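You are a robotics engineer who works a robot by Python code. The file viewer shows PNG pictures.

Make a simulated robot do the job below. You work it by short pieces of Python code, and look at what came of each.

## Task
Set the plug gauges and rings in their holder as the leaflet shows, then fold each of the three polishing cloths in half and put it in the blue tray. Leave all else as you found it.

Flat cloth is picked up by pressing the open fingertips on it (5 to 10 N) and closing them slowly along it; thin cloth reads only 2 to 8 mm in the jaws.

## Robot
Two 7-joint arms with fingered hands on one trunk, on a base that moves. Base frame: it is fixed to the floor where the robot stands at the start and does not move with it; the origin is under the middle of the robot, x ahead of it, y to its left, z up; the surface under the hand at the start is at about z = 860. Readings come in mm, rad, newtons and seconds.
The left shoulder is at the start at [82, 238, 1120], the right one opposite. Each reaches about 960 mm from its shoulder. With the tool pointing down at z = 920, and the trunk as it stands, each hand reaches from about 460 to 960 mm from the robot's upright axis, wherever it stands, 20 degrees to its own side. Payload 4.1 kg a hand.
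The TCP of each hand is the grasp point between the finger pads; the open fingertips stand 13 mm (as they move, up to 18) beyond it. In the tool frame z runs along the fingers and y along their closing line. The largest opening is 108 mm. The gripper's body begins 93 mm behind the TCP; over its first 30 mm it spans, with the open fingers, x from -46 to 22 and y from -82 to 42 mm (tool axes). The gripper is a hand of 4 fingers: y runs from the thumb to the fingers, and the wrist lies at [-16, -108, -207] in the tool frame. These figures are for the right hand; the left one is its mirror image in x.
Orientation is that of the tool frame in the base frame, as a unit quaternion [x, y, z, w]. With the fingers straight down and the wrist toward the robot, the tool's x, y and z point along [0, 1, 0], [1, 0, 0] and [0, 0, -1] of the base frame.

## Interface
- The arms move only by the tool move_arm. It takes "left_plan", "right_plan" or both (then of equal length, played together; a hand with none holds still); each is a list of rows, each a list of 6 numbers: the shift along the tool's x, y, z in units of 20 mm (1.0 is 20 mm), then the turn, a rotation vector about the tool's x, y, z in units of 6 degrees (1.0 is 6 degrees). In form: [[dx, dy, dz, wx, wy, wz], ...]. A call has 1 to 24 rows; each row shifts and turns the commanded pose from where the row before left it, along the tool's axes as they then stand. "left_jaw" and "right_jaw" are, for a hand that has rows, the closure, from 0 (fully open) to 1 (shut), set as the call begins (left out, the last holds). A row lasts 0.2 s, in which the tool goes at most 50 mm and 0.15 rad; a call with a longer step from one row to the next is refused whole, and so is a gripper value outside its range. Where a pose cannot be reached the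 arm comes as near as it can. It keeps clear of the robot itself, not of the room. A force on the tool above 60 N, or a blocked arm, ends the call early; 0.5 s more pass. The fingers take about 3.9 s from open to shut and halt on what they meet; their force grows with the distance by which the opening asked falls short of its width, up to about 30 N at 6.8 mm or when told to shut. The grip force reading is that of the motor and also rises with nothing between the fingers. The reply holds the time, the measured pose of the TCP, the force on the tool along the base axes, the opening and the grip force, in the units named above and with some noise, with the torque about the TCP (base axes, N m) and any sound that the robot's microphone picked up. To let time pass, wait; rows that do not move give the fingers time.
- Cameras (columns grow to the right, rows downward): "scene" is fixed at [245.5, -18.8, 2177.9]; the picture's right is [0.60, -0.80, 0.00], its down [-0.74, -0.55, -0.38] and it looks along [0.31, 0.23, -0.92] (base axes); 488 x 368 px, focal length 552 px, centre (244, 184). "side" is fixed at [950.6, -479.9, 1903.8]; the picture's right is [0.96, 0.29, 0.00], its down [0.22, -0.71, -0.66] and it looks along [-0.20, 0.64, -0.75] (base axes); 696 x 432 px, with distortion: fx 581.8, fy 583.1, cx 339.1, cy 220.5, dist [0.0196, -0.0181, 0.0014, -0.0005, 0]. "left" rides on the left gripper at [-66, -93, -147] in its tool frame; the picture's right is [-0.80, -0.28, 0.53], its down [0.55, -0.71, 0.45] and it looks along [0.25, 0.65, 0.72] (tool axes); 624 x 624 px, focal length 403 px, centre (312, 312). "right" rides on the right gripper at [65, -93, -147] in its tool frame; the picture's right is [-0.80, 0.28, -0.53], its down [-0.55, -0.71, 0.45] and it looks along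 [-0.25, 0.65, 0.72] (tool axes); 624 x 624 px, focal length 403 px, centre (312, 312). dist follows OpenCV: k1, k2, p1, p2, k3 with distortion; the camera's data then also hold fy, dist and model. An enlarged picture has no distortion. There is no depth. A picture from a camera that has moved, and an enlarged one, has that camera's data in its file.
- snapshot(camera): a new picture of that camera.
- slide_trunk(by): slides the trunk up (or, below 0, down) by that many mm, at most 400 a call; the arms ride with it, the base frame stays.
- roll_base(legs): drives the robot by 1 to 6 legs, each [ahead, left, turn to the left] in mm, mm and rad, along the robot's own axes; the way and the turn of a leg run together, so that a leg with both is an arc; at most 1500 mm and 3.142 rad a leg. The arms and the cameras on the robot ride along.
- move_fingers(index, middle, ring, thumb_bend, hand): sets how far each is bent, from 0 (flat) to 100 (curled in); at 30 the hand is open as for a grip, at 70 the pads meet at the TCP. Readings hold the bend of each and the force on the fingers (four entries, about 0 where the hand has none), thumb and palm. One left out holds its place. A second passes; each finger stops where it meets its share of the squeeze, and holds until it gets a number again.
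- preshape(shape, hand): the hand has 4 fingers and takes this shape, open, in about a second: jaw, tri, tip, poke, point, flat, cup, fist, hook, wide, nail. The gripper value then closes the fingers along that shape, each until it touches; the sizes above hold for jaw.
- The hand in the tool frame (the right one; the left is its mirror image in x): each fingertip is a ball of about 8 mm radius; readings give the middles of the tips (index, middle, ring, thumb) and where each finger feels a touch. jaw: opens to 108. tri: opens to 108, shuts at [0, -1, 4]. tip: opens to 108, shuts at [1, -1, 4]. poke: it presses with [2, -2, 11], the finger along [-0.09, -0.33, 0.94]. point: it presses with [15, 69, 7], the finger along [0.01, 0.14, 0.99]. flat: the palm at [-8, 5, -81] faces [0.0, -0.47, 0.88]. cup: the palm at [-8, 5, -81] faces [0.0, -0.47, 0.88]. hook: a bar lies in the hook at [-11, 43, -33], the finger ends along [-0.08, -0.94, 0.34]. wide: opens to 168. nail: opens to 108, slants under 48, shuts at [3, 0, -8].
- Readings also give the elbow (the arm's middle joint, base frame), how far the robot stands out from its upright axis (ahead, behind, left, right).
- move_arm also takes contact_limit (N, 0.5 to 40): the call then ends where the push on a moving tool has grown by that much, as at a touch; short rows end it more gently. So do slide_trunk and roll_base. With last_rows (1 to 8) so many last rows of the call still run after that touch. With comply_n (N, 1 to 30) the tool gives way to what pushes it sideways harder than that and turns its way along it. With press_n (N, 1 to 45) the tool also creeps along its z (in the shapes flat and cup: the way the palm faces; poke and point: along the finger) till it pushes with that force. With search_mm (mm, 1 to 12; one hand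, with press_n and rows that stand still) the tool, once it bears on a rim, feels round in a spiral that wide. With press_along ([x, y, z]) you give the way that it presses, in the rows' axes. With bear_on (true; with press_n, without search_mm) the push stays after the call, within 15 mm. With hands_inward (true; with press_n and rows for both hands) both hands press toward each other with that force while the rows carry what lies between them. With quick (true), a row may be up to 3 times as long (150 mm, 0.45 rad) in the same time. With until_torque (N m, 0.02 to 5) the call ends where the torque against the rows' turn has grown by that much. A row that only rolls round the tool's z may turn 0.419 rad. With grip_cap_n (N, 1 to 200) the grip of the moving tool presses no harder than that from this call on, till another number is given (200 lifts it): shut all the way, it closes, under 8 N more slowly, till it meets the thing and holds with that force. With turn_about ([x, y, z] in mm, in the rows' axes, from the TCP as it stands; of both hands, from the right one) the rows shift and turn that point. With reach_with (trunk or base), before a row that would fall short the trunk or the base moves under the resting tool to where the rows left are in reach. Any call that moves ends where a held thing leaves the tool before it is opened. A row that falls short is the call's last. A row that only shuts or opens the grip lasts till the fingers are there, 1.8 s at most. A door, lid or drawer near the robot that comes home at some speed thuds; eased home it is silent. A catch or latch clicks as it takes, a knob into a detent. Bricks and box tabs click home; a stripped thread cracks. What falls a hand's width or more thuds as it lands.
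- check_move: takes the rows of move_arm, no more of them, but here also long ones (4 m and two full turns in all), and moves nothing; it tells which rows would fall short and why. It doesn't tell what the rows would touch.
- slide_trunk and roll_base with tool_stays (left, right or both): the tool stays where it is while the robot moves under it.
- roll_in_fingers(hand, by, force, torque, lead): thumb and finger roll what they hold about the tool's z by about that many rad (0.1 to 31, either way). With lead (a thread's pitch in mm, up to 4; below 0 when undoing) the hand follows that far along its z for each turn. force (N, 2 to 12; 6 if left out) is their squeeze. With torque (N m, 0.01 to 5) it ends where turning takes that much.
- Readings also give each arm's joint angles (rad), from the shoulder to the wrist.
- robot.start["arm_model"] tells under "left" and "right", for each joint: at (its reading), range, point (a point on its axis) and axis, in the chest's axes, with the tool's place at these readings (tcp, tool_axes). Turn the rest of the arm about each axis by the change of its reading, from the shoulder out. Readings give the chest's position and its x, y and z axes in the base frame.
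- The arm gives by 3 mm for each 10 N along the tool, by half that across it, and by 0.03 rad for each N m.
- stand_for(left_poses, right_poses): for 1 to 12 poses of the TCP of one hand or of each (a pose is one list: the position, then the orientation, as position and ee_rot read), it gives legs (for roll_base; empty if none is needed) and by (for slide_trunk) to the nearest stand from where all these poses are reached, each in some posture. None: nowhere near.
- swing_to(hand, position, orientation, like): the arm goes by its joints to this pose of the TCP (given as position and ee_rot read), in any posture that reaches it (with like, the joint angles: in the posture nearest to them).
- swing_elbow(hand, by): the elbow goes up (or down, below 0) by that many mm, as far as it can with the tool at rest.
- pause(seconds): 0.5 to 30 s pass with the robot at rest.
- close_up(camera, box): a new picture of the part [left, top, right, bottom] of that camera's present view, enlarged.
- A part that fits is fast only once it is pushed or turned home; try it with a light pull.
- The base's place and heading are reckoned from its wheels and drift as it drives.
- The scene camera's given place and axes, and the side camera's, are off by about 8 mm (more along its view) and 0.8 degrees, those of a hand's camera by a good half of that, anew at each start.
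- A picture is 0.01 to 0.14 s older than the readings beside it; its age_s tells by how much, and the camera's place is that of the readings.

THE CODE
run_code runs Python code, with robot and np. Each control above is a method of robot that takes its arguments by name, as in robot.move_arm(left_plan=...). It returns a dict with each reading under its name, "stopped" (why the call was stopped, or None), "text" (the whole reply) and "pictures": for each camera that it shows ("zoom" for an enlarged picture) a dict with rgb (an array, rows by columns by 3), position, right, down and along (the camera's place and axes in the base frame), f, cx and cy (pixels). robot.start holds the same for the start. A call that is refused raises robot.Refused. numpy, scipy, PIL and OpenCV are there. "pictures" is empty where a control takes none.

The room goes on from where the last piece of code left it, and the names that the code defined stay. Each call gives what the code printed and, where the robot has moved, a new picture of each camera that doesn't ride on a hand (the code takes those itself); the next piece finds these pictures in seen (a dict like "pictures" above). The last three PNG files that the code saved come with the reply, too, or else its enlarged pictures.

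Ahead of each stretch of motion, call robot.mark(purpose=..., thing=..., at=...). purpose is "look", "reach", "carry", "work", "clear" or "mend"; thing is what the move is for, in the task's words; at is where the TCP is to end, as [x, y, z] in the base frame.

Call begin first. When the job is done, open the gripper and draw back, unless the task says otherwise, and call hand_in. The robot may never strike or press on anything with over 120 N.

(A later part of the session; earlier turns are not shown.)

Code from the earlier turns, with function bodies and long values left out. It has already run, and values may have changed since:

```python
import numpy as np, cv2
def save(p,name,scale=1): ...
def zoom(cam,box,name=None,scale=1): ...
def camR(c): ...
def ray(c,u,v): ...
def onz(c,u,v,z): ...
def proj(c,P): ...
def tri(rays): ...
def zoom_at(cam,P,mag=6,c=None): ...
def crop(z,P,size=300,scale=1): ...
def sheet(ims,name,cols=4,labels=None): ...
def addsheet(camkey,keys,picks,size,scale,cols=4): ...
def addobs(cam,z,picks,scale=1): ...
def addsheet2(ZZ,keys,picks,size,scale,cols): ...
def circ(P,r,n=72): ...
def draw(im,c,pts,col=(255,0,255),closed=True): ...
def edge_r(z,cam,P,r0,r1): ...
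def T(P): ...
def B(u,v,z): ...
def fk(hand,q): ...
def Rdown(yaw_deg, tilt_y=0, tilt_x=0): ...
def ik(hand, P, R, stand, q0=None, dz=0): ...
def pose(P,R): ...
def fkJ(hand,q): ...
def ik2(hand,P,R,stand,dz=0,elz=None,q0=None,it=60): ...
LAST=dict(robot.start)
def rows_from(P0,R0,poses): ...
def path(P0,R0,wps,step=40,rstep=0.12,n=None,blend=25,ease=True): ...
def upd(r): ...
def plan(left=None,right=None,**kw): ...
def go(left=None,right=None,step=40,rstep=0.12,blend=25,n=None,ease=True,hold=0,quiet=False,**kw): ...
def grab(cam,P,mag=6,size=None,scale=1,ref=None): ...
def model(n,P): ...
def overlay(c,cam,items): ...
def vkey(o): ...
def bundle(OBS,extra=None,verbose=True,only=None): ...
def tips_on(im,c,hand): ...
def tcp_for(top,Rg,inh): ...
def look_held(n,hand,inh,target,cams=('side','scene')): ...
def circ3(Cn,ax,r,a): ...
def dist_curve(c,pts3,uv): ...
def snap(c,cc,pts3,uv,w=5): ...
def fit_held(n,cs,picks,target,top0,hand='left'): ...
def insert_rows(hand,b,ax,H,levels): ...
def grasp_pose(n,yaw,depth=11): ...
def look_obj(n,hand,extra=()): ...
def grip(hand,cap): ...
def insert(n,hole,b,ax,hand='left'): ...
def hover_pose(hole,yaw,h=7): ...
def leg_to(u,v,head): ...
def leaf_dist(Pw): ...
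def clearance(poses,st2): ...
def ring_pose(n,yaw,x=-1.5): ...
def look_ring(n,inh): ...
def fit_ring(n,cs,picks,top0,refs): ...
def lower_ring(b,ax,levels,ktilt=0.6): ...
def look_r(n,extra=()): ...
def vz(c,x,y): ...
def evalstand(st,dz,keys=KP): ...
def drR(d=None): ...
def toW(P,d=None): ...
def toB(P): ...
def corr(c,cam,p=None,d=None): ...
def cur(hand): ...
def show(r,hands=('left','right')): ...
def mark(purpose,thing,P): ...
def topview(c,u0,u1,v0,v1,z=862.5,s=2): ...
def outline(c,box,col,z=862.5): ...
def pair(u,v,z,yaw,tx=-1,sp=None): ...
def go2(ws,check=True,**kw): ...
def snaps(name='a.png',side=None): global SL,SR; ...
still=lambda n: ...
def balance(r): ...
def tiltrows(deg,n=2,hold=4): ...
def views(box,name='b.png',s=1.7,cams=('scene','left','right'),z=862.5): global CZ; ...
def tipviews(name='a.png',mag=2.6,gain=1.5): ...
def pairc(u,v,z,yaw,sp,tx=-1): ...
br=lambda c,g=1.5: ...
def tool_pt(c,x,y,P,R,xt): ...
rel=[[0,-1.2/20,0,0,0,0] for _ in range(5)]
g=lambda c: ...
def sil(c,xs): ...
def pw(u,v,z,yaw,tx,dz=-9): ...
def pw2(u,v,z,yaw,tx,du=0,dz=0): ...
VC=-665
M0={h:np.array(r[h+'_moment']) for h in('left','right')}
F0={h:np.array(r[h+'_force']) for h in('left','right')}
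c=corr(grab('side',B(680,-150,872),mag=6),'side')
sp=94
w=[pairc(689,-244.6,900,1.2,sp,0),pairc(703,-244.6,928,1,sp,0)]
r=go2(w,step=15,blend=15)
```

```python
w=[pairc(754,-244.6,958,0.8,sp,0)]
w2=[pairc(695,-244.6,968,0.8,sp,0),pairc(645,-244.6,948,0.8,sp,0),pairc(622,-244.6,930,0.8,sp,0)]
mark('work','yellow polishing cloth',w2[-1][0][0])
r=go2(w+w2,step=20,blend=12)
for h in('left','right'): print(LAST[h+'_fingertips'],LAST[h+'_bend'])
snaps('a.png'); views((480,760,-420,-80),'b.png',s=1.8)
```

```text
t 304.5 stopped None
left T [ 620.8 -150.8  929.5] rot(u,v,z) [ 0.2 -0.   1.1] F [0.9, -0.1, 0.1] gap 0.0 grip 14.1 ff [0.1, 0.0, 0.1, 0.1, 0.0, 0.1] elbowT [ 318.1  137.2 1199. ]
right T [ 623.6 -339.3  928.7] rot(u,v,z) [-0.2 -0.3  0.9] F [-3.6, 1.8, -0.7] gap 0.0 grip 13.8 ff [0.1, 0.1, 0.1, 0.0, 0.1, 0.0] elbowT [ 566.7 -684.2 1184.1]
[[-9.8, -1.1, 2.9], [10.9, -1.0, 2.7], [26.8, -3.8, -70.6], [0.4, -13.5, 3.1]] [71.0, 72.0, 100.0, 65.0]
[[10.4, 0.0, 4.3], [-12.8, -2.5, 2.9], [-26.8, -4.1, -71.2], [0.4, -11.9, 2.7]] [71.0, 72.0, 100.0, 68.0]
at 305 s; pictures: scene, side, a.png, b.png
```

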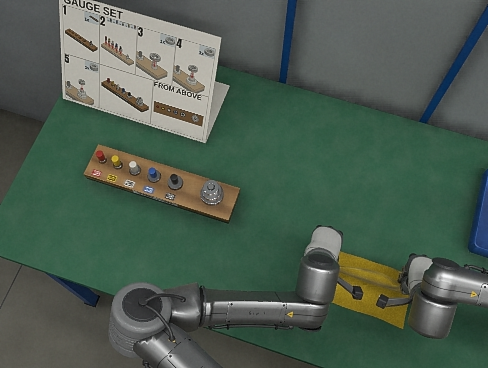

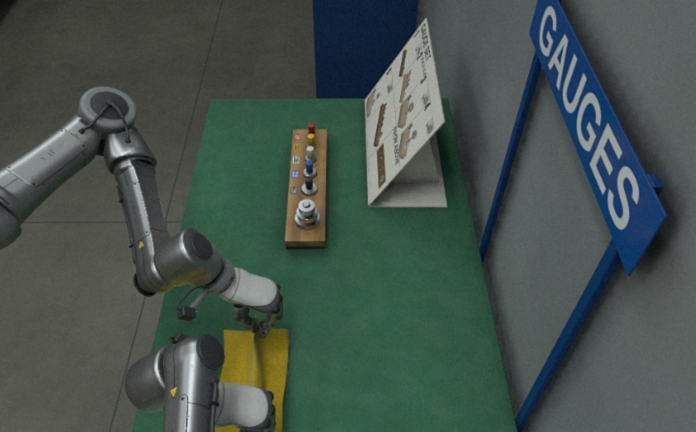

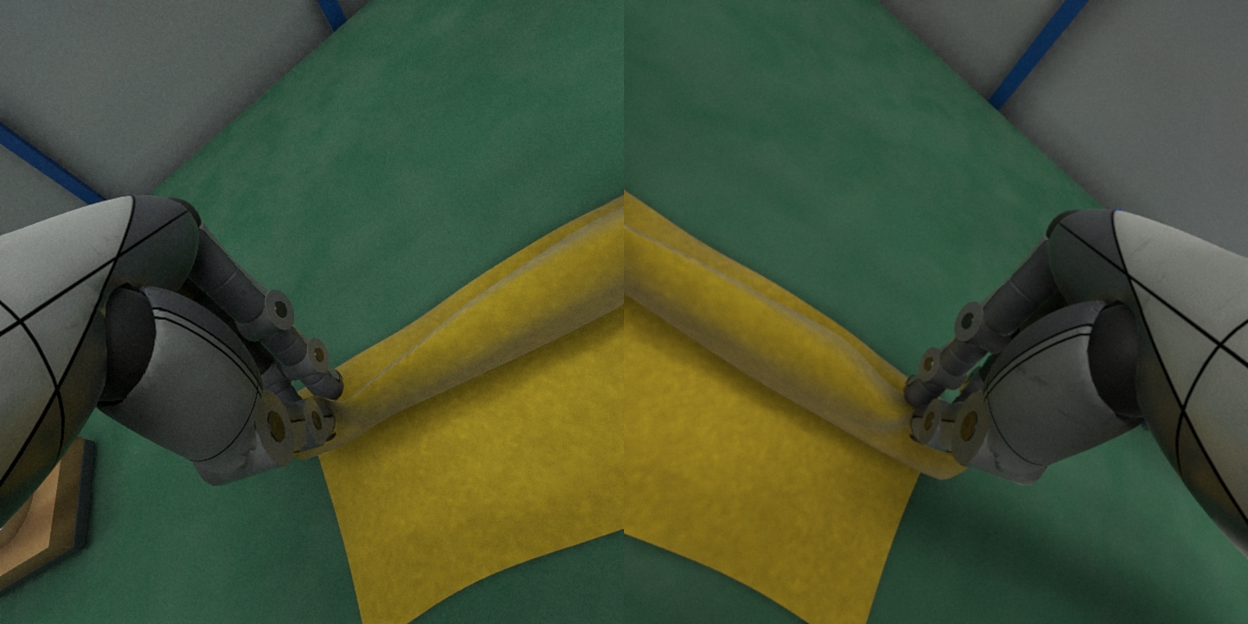

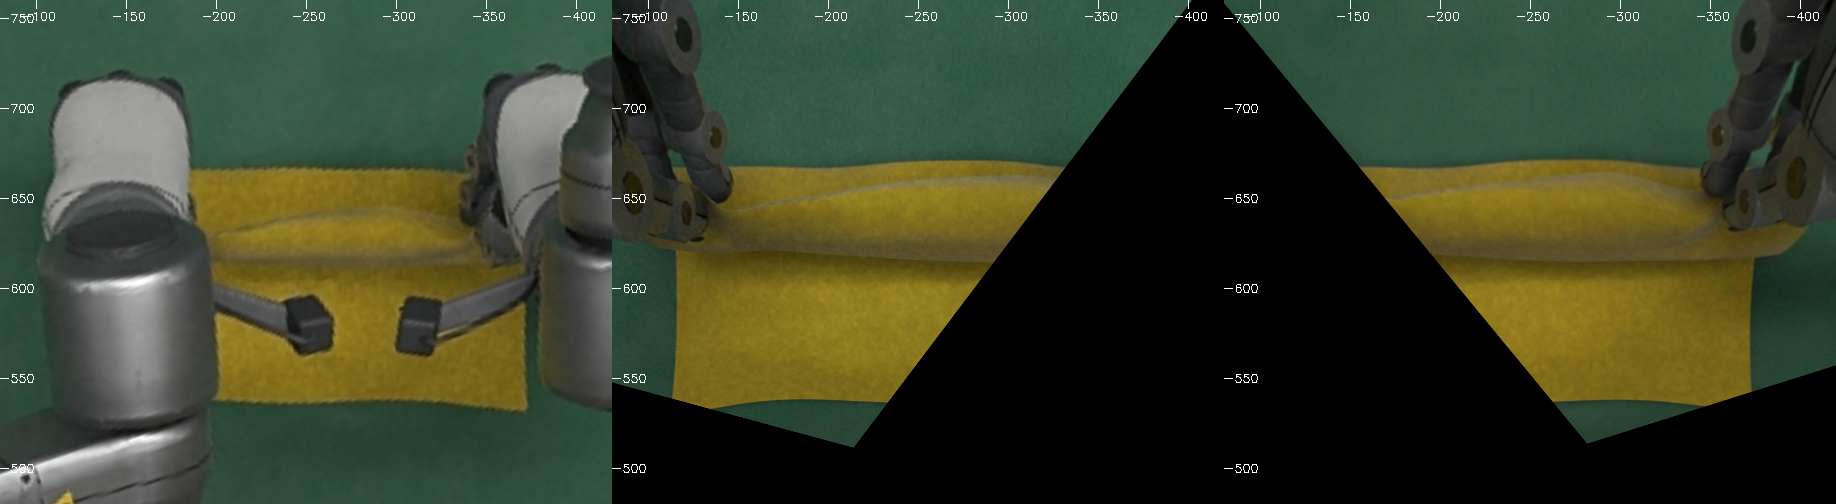

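```python
w=[pairc(607,-244.6,912,0.6,sp,0),pairc(598,-244.6,889,0.5,sp,0)]
mark('work','yellow polishing cloth',w[-1][0][0])
r=go2(w,step=14,blend=10)
mark('clear','yellow polishing cloth',cur('left')[0]+[0,0,20])
r=upd(robot.move_arm(left_plan=rel,right_plan=rel,left_jaw=0.74,right_jaw=0.74)); show(r)
w=[pairc(594,-244.6,914,0.5,sp,0),pairc(650,-244.6,907,0.5,96,0.5)]
mark('reach','yellow polishing cloth',w[-1][0][0])
r=go2(w,step=20,blend=15)
snaps('a.png'); views((480,760,-420,-80),'b.png',s=1.8)
c=corr(grab('side',B(620,-170,872),mag=5),'side'); sheet([np.clip(np.asarray(c['rgb']).astype(float)*1.5,0,255).astype(np.uint8)],'c.png',1)
```

```text
t 306.4 stopped None
left T [ 596.8 -150.3  889.1] rot(u,v,z) [0.  0.2 0.5] F [0.5, -0.5, 0.9] gap 0.0 grip 14.4 ff [0.0, 0.0, 0.0, 0.0, 0.0, 0.1] elbowT [ 305.4  140.1 1179. ]
right T [ 598.5 -338.2  889.3] rot(u,v,z) [0.  0.3 0.3] F [-1.3, 1.1, 0.5] gap 0.0 grip 13.9 ff [0.1, 0.0, 0.1, 0.1, 0.1, 0.0] elbowT [ 561.5 -677.3 1160. ]
t 307.6 stopped None
left T [ 591.1 -149.7  888.6] rot(u,v,z) [0.1 0.1 0.5] F [0.0, -0.2, 0.5] gap 29.7 grip 0.1 ff [0.1, 0.0, 0.1, 0.1, 0.1, 0.0] elbowT [ 301.6  141.3 1180.1]
right T [ 592.7 -338.2  889.6] rot(u,v,z) [0.  0.3 0.3] F [-2.0, 0.8, 0.6] gap 27.4 grip 0.1 ff [0.1, 0.1, 0.0, 0.0, 0.0, 0.1] elbowT [ 561.8 -676.4 1159. ]
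t 309.1 stopped None
left T [ 648.6 -149.3  907.1] rot(u,v,z) [-0.1  0.8  0.5] F [-0.3, -0.2, 0.5] gap 29.7 grip 0.0 ff [0.1, 0.0, 0.1, 0.1, 0.0, 0.0] elbowT [ 334.4  129.  1183. ]
right T [ 650.5 -340.5  907.7] rot(u,v,z) [-0.1  0.3  0.6] F [-1.0, 1.8, 0.5] gap 27.4 grip 0.0 ff [0.1, 0.1, 0.0, 0.0, 0.0, 0.0] elbowT [ 565.8 -687.  1176. ]
at 309 s; pictures: scene, side, a.png, b.png, c.png
```

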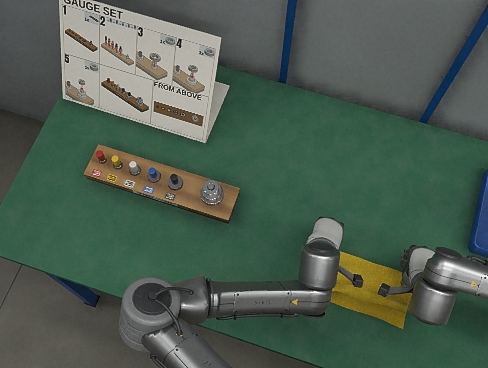

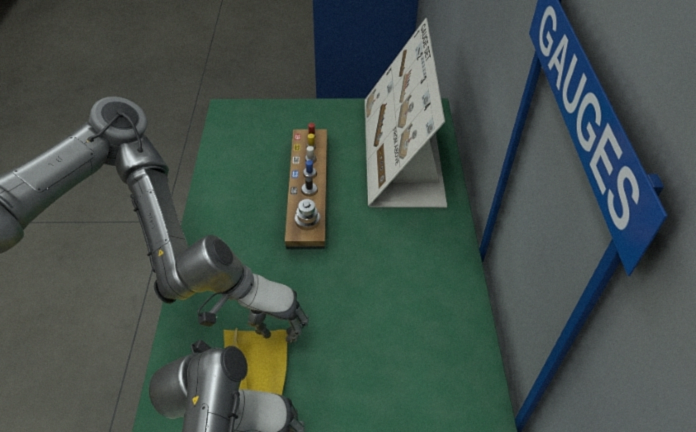

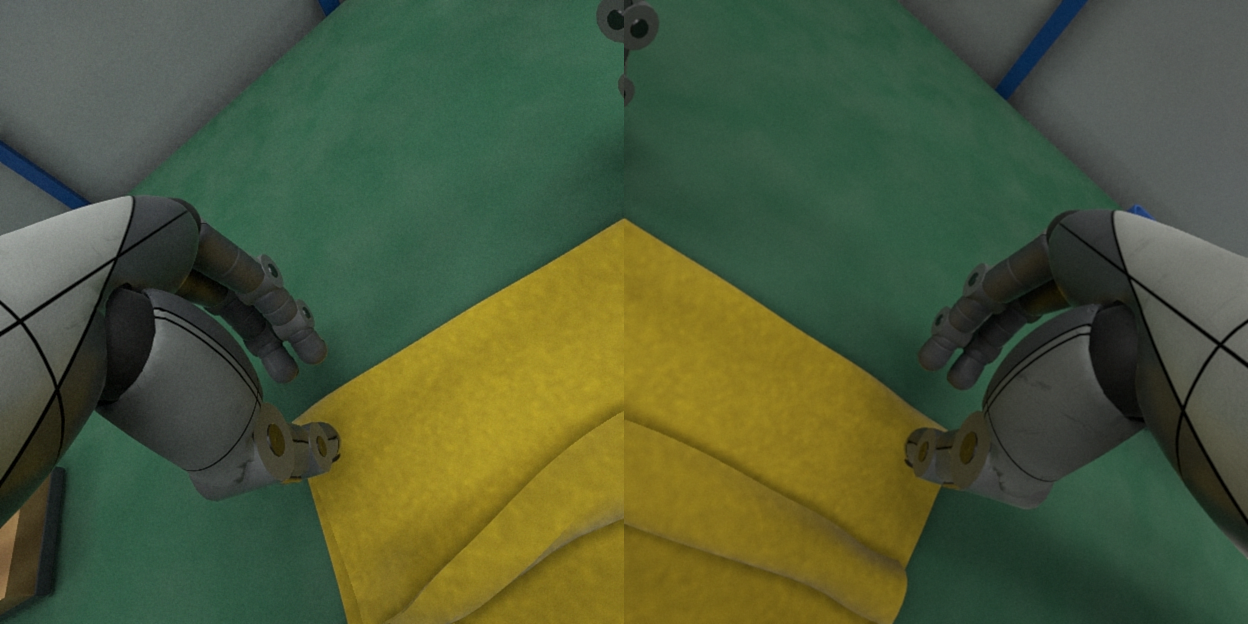

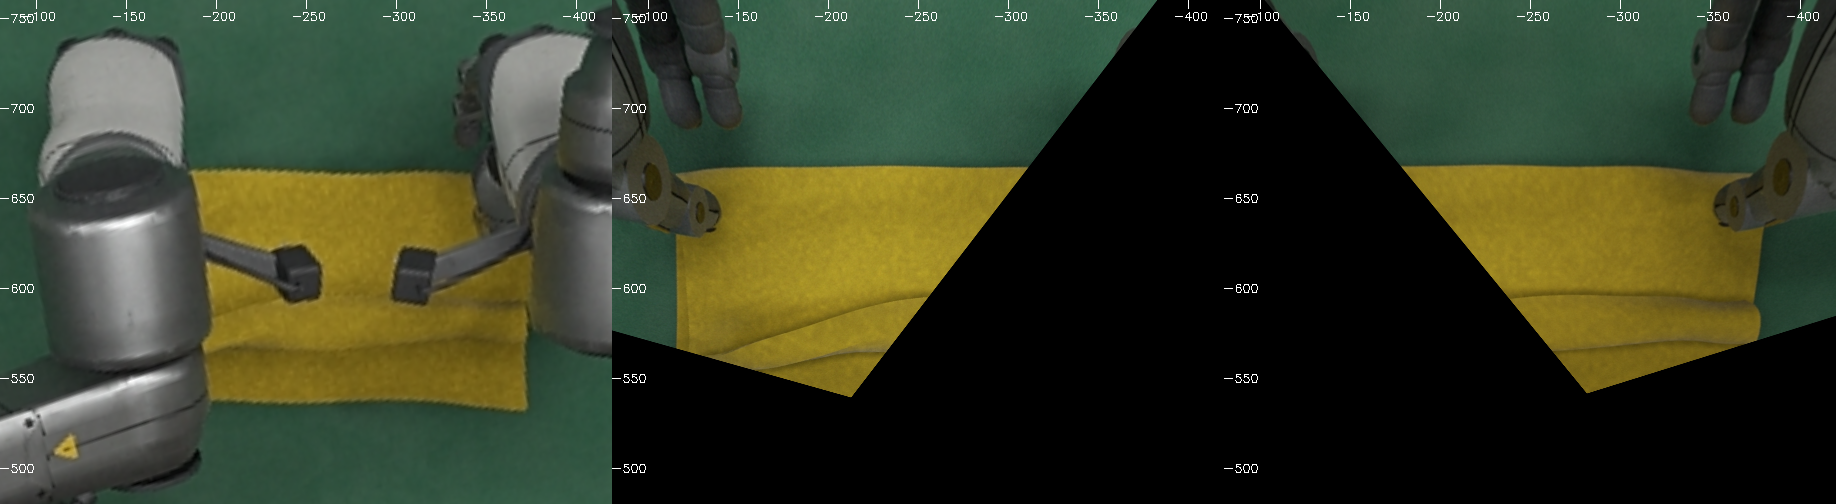

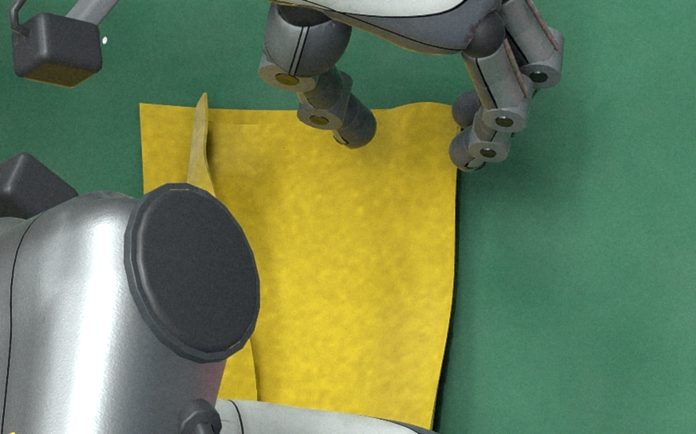

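```python
tL=B(652.5,-151,880); tR=B(651.5,-342,880)
mark('reach','yellow polishing cloth',tL)
r=go(left=[(tL,Rdown(0.5,-1,0.7))],right=[(tR,Rdown(0.5,0.5,0.8))],n=3)
M0={h:np.array(r[h+'_moment']) for h in('left','right')}; F0={h:np.array(r[h+'_force']) for h in('left','right')}
r=upd(robot.move_arm(left_plan=still(8),right_plan=still(8),press_n=6.5)); show(r); balance(r)
tipviews()
c=corr(grab('side',B(650,-160,872),mag=6),'side'); sheet([np.clip(np.asarray(c['rgb']).astype(float)*1.5,0,255).astype(np.uint8)],'c.png',1)
```

```text
t 310.0 stopped None
left T [ 652.8 -151.3  880.1] rot(u,v,z) [-1.   0.7  0.5] F [0.0, -0.6, 0.5] gap 29.7 grip 0.0 ff [0.0, 0.1, 0.1, 0.1, 0.0, 0.0] elbowT [ 336.4  125.2 1167. ]
right T [ 652.1 -342.   879.7] rot(u,v,z) [0.5 0.8 0.6] F [-1.4, 3.3, 0.0] gap 27.4 grip 0.0 ff [0.0, 0.1, 0.1, 0.0, 0.1, 0.0] elbowT [ 561.7 -690.  1159. ]
t 311.8 stopped None
left T [ 652.9 -151.5  873.8] rot(u,v,z) [-0.8  0.7  0.3] F [-0.7, 0.3, 8.5] gap 28.1 grip 0.0 ff [0.0, 0.0, 0.0, 0.0, 0.0, 0.1] elbowT [ 337.   123.9 1162. ]
right T [ 651.4 -342.1  873.1] rot(u,v,z) [0.7 1.  0.6] F [0.6, 1.1, 6.2] gap 29.2 grip 0.0 ff [0.3, 0.0, 0.0, 0.0, 0.0, 0.1] elbowT [ 561.1 -688.7 1155. ]
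left dF [-0.7  0.9  8. ] dM [-0.02, 0.13, -0.14] centre of push (u) -17 [[-8.9, 21.3, 4.0], [8.7, 22.0, 3.7], [27.2, -7.8, -59.7], [1.6, -22.2, 2.9]] None
right dF [ 2.  -2.2  6.2] dM [0.11, -0.19, -0.06] centre of push (u) 31 [[9.1, 21.0, 4.1], [-8.8, 21.0, 4.3], [-26.8, -8.3, -60.6], [-0.8, -22.0, 2.9]] [[5.9, 23.6, 13.1], None, None, None]
at 312 s; pictures: scene, side, a.png, c.png
```

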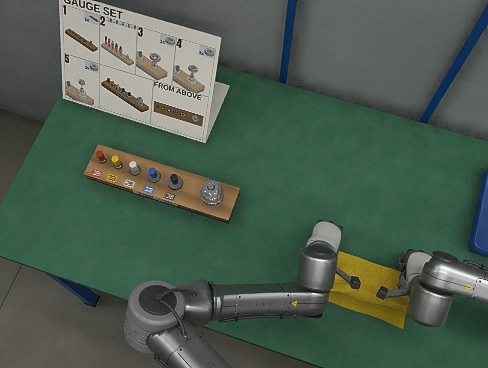

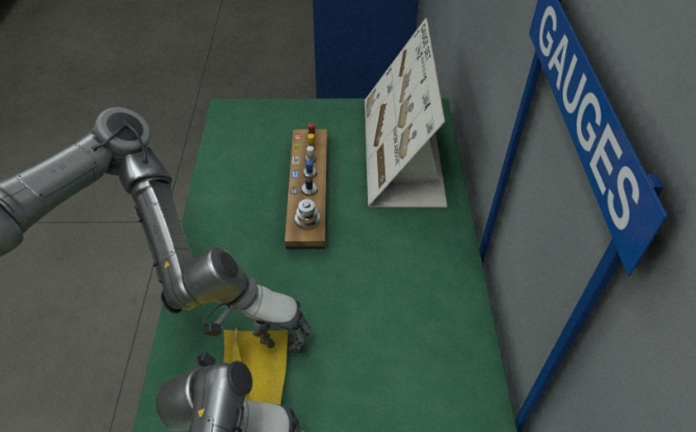

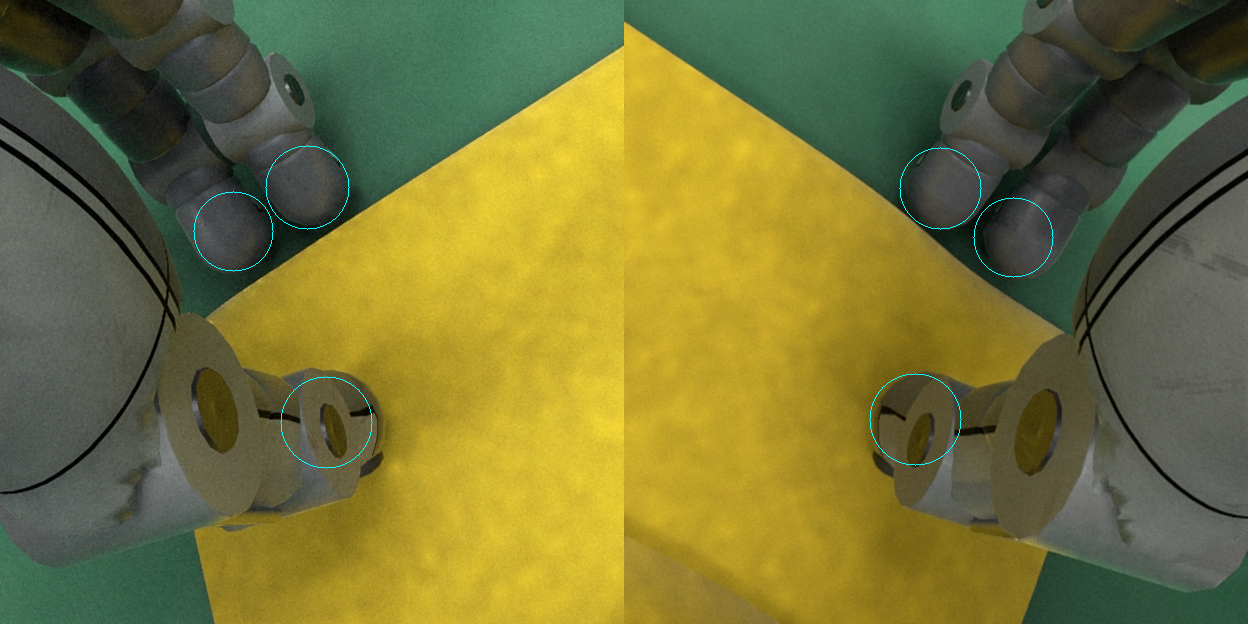

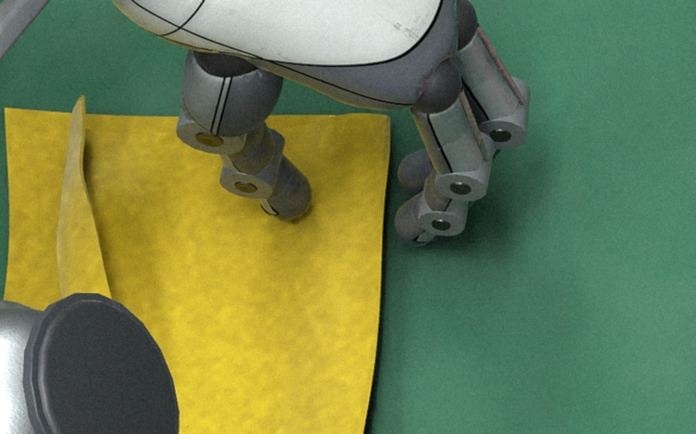

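```python
mark('work','yellow polishing cloth',cur('left')[0])
r=upd(robot.move_arm(left_plan=still(9),right_plan=still(9),left_jaw=1.0,right_jaw=1.0,grip_cap_n=14,press_n=5.5)); show(r)
for h in('left','right'): print(LAST[h+'_fingertips'],LAST[h+'_bend'])
tipviews(mag=3.2,gain=1.4)
c=corr(grab('side',B(650,-160,872),mag=6),'side'); sheet([np.clip(np.asarray(c['rgb']).astype(float)*1.5,0,255).astype(np.uint8)],'c.png',1)
```

```text
t 316.3 stopped None
left T [ 652.8 -152.2  874.5] rot(u,v,z) [-1.   0.7  0.3] F [-2.1, -1.7, 6.0] gap 0.0 grip 14.3 ff [0.0, 0.0, 0.0, 0.0, 0.0, 0.1] elbowT [ 337.   123.9 1162. ]
right T [ 652.4 -341.5  873.3] rot(u,v,z) [0.8 0.7 0.6] F [-0.3, 4.8, 5.4] gap 0.0 grip 14.0 ff [0.1, 0.0, 0.0, 0.0, 0.1, 0.1] elbowT [ 561.1 -688.7 1156. ]
[[-8.3, -0.4, 3.1], [11.9, -0.6, 3.9], [26.9, -5.1, -70.9], [0.0, -16.5, 4.2]] [71.0, 72.0, 100.0, 65.0]
[[10.8, 1.7, 3.5], [-9.2, 1.8, 3.7], [-26.6, -3.5, -71.2], [1.0, -10.9, 1.5]] [70.0, 71.0, 100.0, 66.0]
at 316 s; pictures: scene, side, a.png, c.png
```

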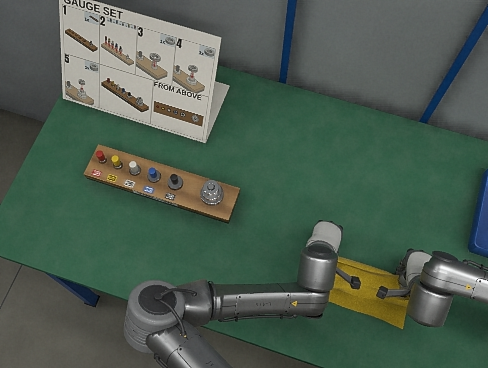

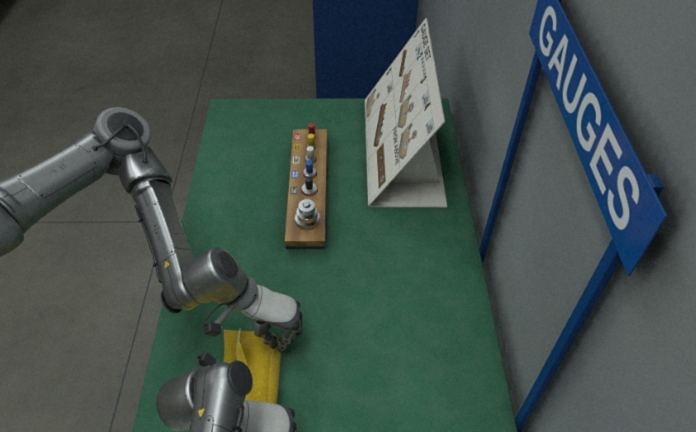

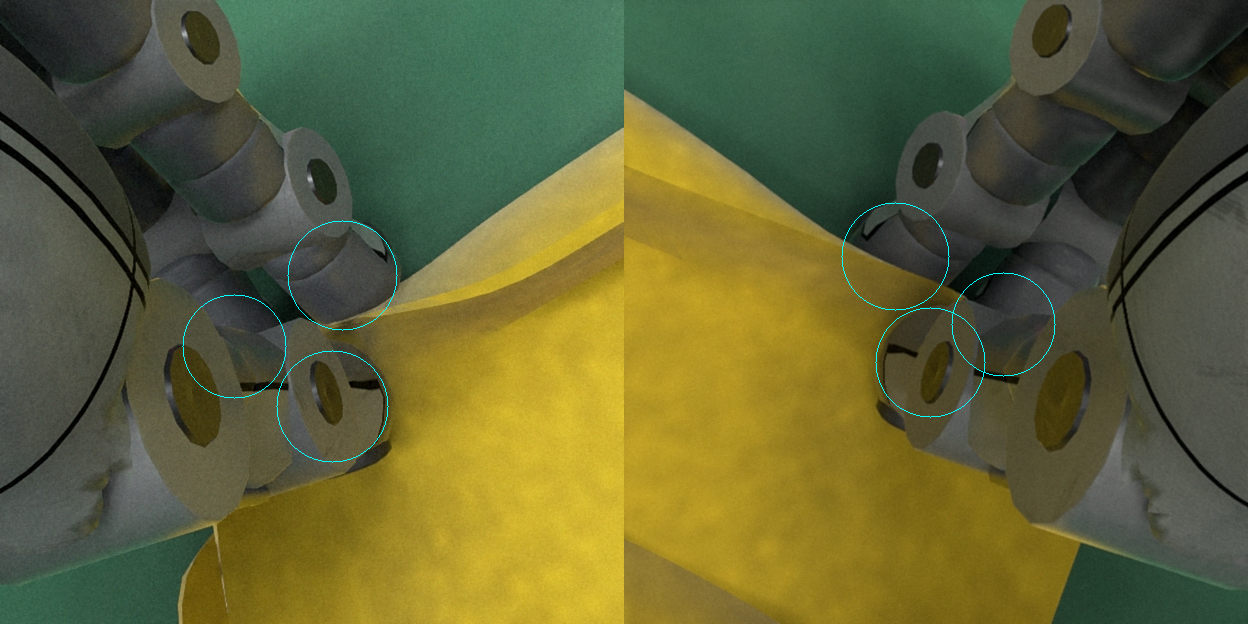

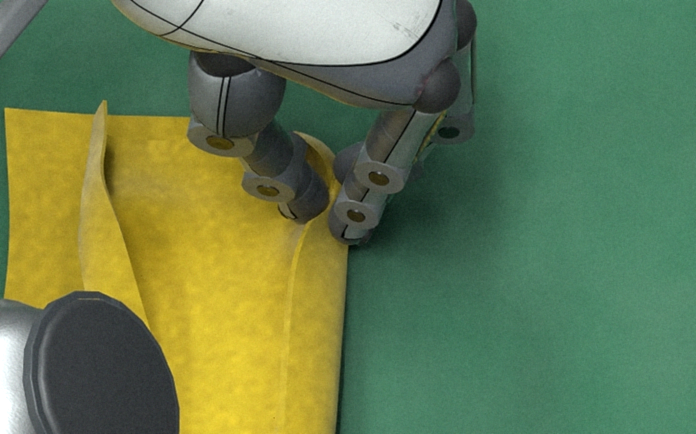

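```python
sp=94.5
w=[pairc(652,-247,905,0.2,sp,0.5),pairc(650,-247,975,0,sp,0),pairc(675,-270,1045,0,sp,-1),pairc(715,-330,1075,0,sp,-2)]
mark('carry','yellow polishing cloth',pairc(925,-665,903,0,sp,-10)[0][0])
r=go2(w,step=20,blend=25)
for h in('left','right'): print(LAST[h+'_fingertips'],LAST[h+'_bend'])
snaps('a.png')
c=corr(grab('side',B(700,-280,1000),mag=3),'side'); sheet([np.clip(np.asarray(c['rgb']).astype(float)*1.5,0,255).astype(np.uint8)],'c.png',1)
```

```text
t 319.8 stopped None
left T [ 714.3 -234.2 1073.5] rot(u,v,z) [-0.3 -2.1  0.2] F [0.0, -1.2, -0.6] gap 0.0 grip 13.6 ff [0.0, 0.1, 0.1, 0.1, 0.0, 0.1] elbowT [ 425.5   78.5 1242. ]
right T [ 714.6 -423.8 1071.6] rot(u,v,z) [-0.2 -2.   0.1] F [-1.9, 3.4, -1.4] gap 0.0 grip 13.6 ff [0.1, 0.0, 0.0, 0.1, 0.0, 0.0] elbowT [ 561.1 -772.5 1275. ]
[[-9.0, 0.2, 4.3], [11.9, -0.6, 3.9], [26.9, -5.1, -70.9], [-0.1, -14.8, 4.1]] [71.0, 72.0, 100.0, 66.0]
[[10.8, 1.7, 3.5], [-8.6, 1.8, 3.7], [-26.6, -3.5, -71.2], [1.0, -10.9, 1.5]] [70.0, 71.0, 100.0, 66.0]
at 320 s; pictures: scene, side, a.png, c.png
```

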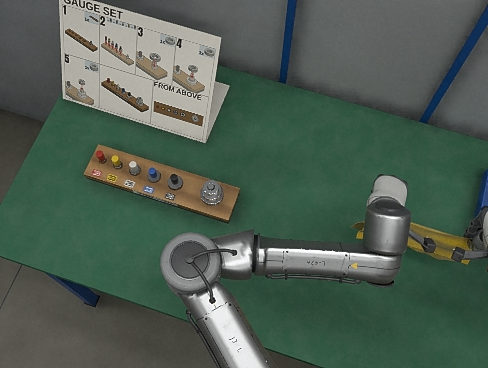

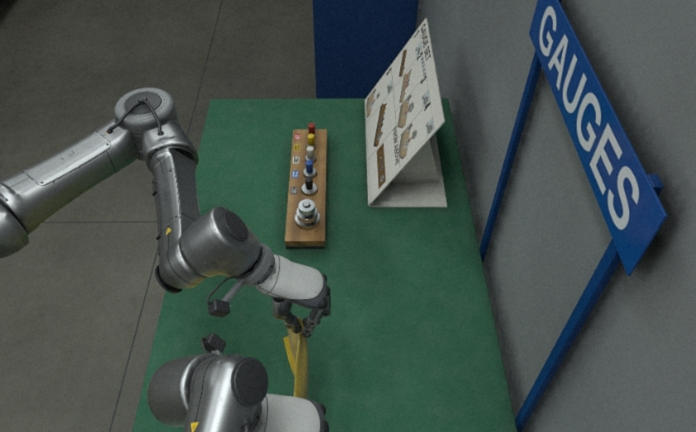

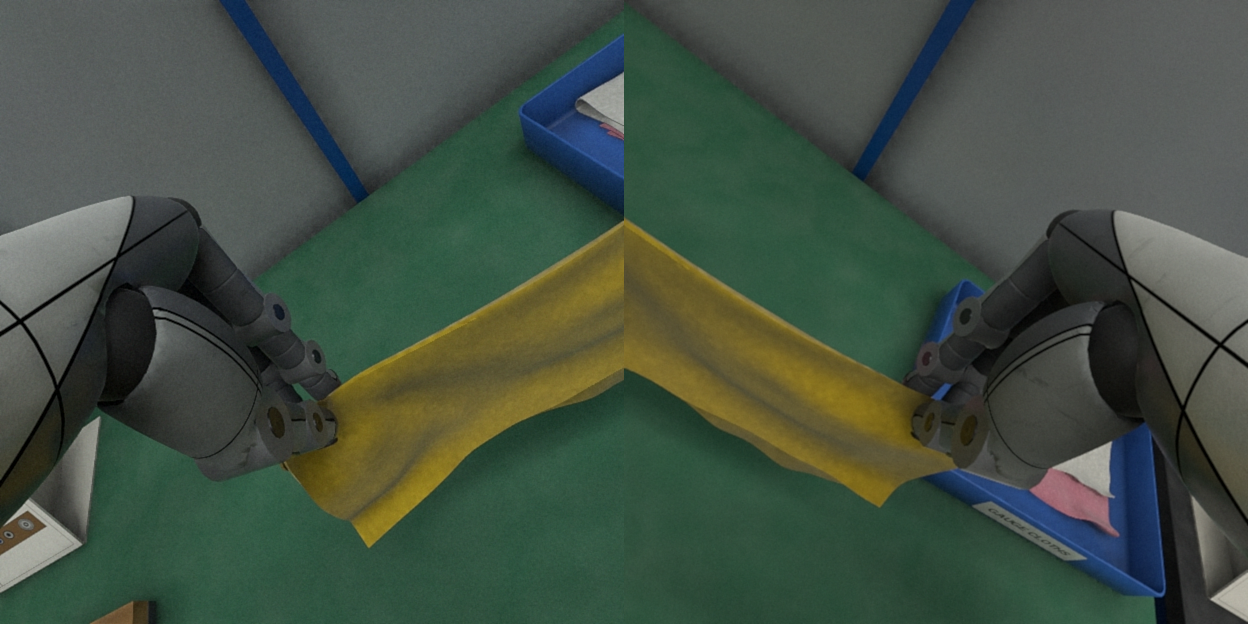

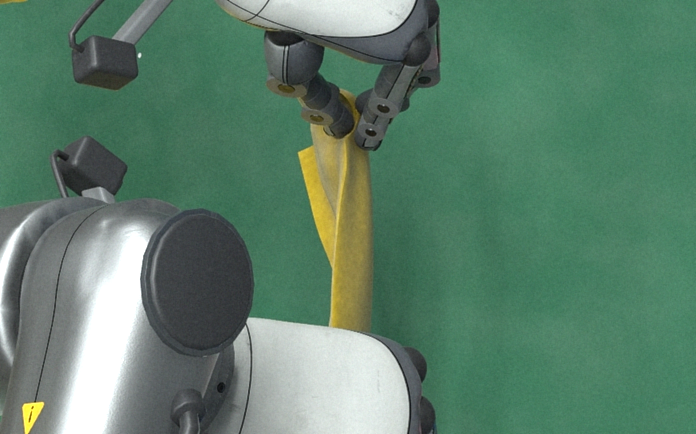

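```python
wa=[pairc(800,-570,1073,0,sp,-3),pairc(826,VC,1062,0,sp,-5),pairc(828,VC,1014,0,sp,-5)]
wb=[pairc(850,VC,990,0,sp,-6),pairc(886,VC,951,0,sp,-7),pairc(920,VC,907,0,sp,-8)]
print(robot.check_move(**plan(left=[x[0] for x in wa+wb],right=[x[1] for x in wa+wb],step=32))['text'][:60])
r=go2(wa,step=28,blend=25)
snaps('a.png'); views((740,1000,-850,-470),'b.png',s=2.0,cams=('left','right'),z=878)
```

```text
every row is in reach
left fingertips at the last pose, as n
t 324.9 stopped None
left T [ 827.3 -569.9 1013.8] rot(u,v,z) [ 0.3 -5.2 -0.2] F [0.3, -0.7, 0.0] gap 0.0 grip 13.9 ff [0.0, 0.0, 0.1, 0.0, 0.1, 0.1] elbowT [ 567.5 -235.  1198. ]
right T [ 827.1 -759.1 1013.7] rot(u,v,z) [ 0.  -4.8 -0.2] F [-1.7, 2.9, -1.4] gap 0.0 grip 14.6 ff [0.0, 0.0, 0.0, 0.1, 0.1, 0.0] elbowT [ 438.3 -981.4 1241. ]
at 325 s; pictures: scene, side, a.png, b.png
```

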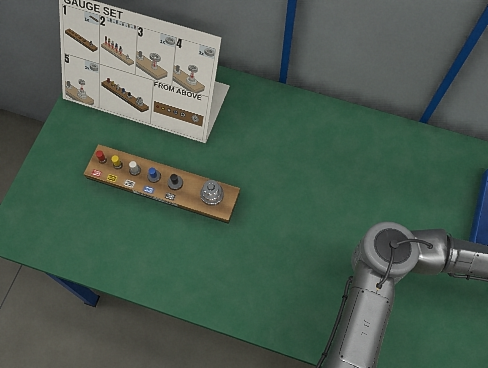

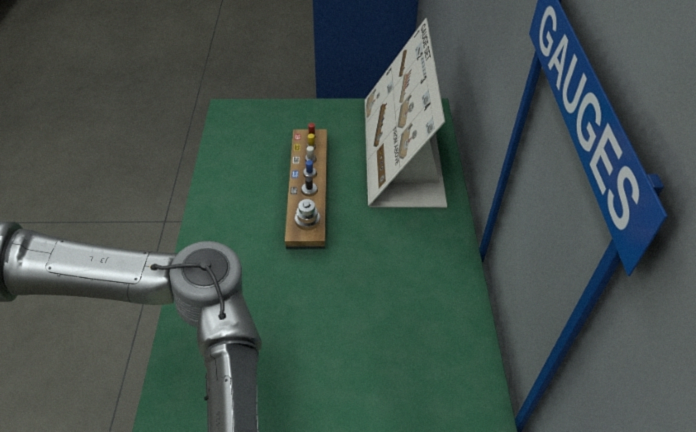

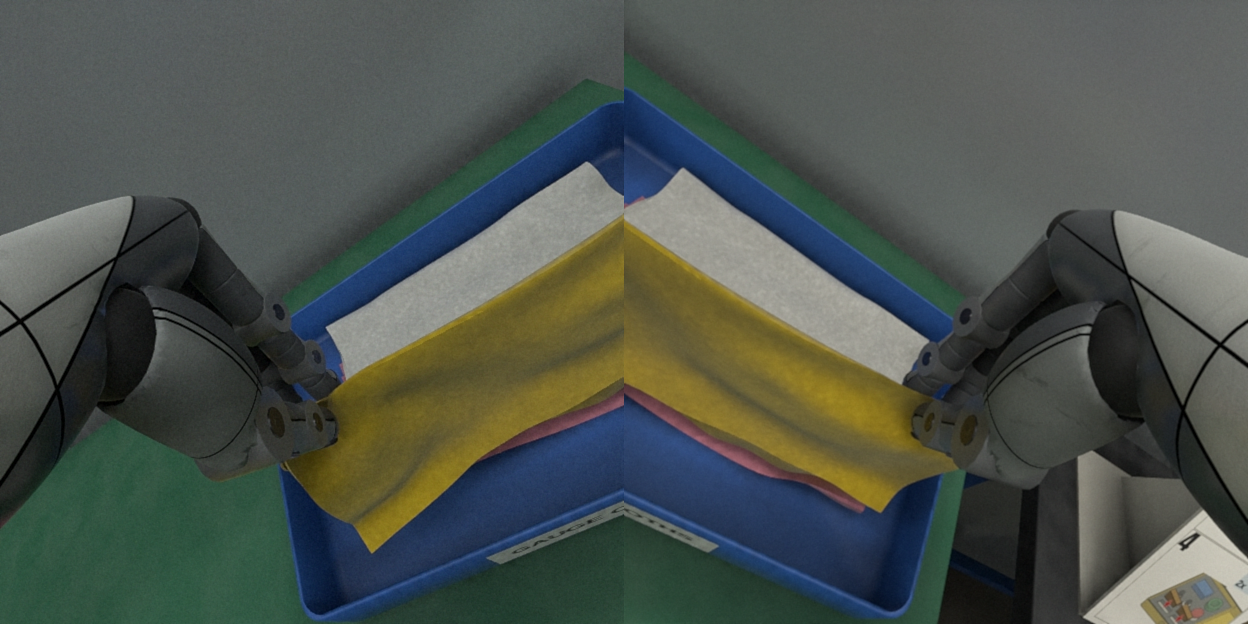

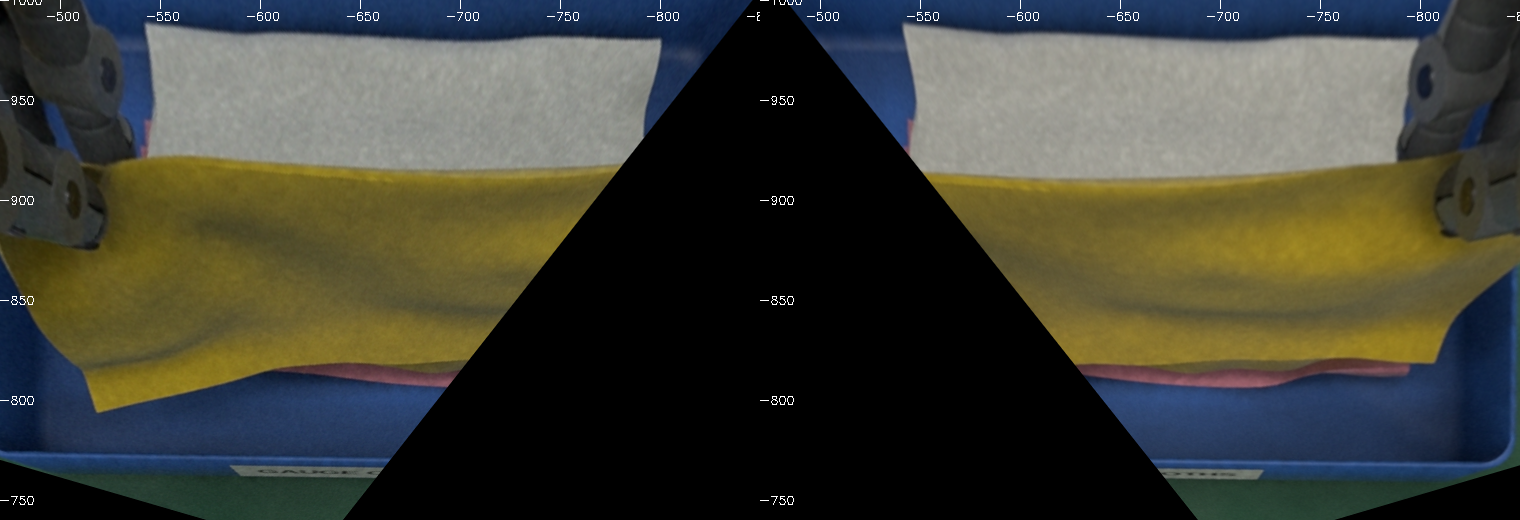

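```python
wb=[pairc(836,VC,996,0,sp,-5),pairc(856,VC,975,0,sp,-6),pairc(890,VC,942,0,sp,-7),pairc(924,VC,906,0,sp,-8)]
r=go2(wb,step=14,blend=15)
snaps('a.png'); views((740,1000,-850,-470),'b.png',s=2.0,cams=('left','right'),z=882)
```

```text
t 328.0 stopped None
left T [ 924.2 -571.4  906.3] rot(u,v,z) [-0.2 -7.8 -0. ] F [-0.4, -1.7, 1.0] gap 0.0 grip 13.6 ff [0.0, 0.0, 0.0, 0.1, 0.1, 0.1] elbowT [ 547.8 -308.5 1143.1]
right T [ 923.6 -760.3  906. ] rot(u,v,z) [ 0. -8.  0.] F [-0.4, 1.4, 0.9] gap 0.0 grip 13.7 ff [0.0, 0.0, 0.1, 0.0, 0.0, 0.0] elbowT [ 489.6 -917.7 1171. ]
at 328 s; pictures: scene, side, a.png, b.png
```

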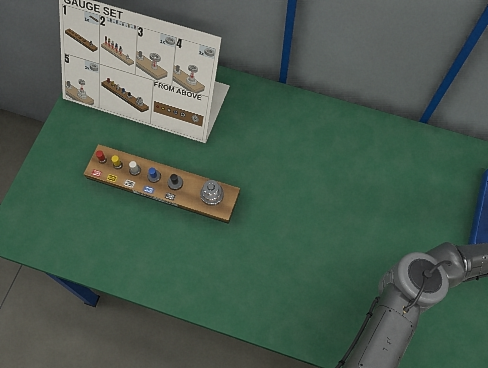

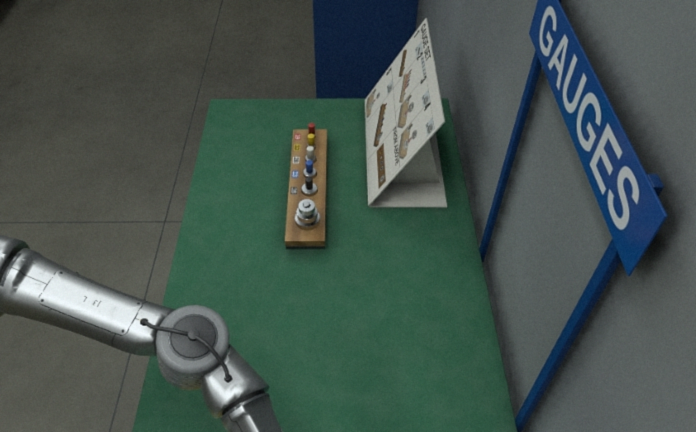

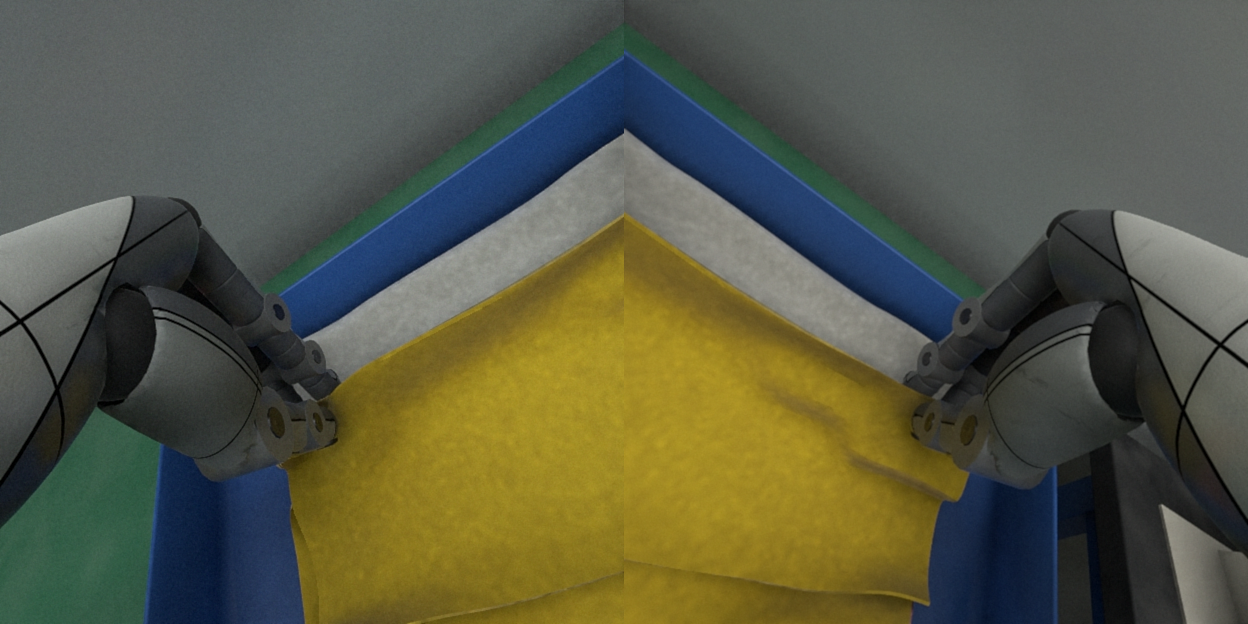

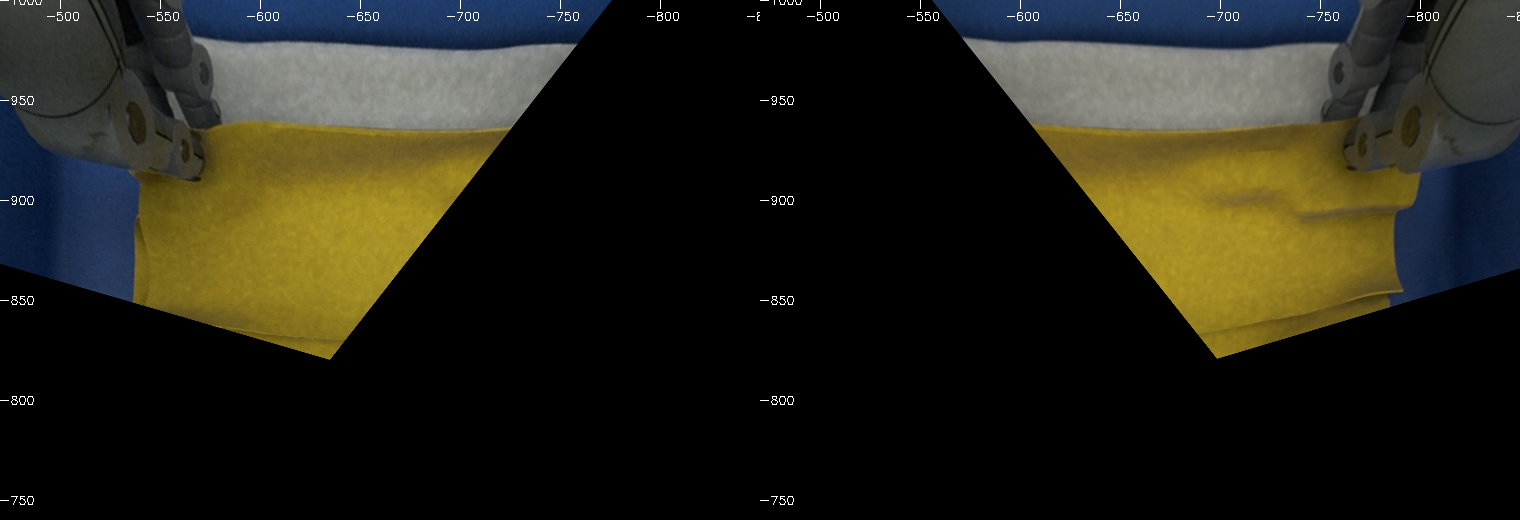

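```python
w=[pairc(936,VC,903,0,sp,-8)]
r=go2(w,n=3)
mark('clear','yellow polishing cloth',pairc(880,VC+10,1005,0,sp,-7)[0][0])
fw=[[0,1.5/20,0,0,0,0] for _ in range(4)]
r=upd(robot.move_arm(left_plan=fw,right_plan=fw,left_jaw=0.8,right_jaw=0.8)); show(r)
w=[pairc(948,VC,932,0,sp,-9),pairc(930,VC,972,0,sp,-8),pairc(872,VC+5,1005,0,sp,-5)]
r=go2(w,step=22,blend=15)
snaps('a.png'); views((740,1000,-850,-470),'b.png',s=2.0,cams=('left','right'),z=886)
```

```text
t 329.8 stopped None
left T [ 935.3 -570.9  902.4] rot(u,v,z) [-0.  -8.3 -0.1] F [-0.6, -1.8, 1.1] gap 0.0 grip 13.2 ff [0.1, 0.0, 0.0, 0.1, 0.0, 0.0] elbowT [ 543.3 -322.8 1142. ]
right T [ 936.5 -759.3  902.6] rot(u,v,z) [-0.  -8.1  0. ] F [-0.4, 1.1, -0.2] gap 0.0 grip 13.9 ff [0.0, 0.1, 0.0, 0.0, 0.1, 0.1] elbowT [ 497.6 -905.6 1167. ]
t 331.2 stopped None
left T [ 941.8 -571.5  903.8] rot(u,v,z) [ 0.1 -8.2 -0.1] F [-1.0, -2.0, 0.0] gap 21.4 grip 0.0 ff [0.1, 0.1, 0.0, 0.0, 0.0, 0.0] elbowT [ 540.7 -334.6 1143. ]
right T [ 942.7 -759.7  903.5] rot(u,v,z) [ 0. -8.  0.] F [-0.5, 1.3, -0.4] gap 22.8 grip 0.1 ff [0.0, 0.0, 0.1, 0.0, 0.0, 0.0] elbowT [ 500.3 -900.2 1167. ]
t 333.9 stopped None
left T [ 872. -566. 1006.] rot(u,v,z) [ 0.1 -5.2  0. ] F [-0.9, -1.5, 1.0] gap 21.4 grip 0.1 ff [0.1, 0.1, 0.0, 0.2, 0.1, 0.0] elbowT [ 567.3 -252.8 1199. ]
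right T [ 871.1 -754.5 1004.9] rot(u,v,z) [-0.  -5.2 -0.2] F [0.6, 1.5, 0.9] gap 22.8 grip 0.1 ff [0.0, 0.0, 0.1, 0.0, 0.1, 0.0] elbowT [ 465.  -956.2 1232. ]
at 334 s; pictures: scene, side, a.png, b.png
```

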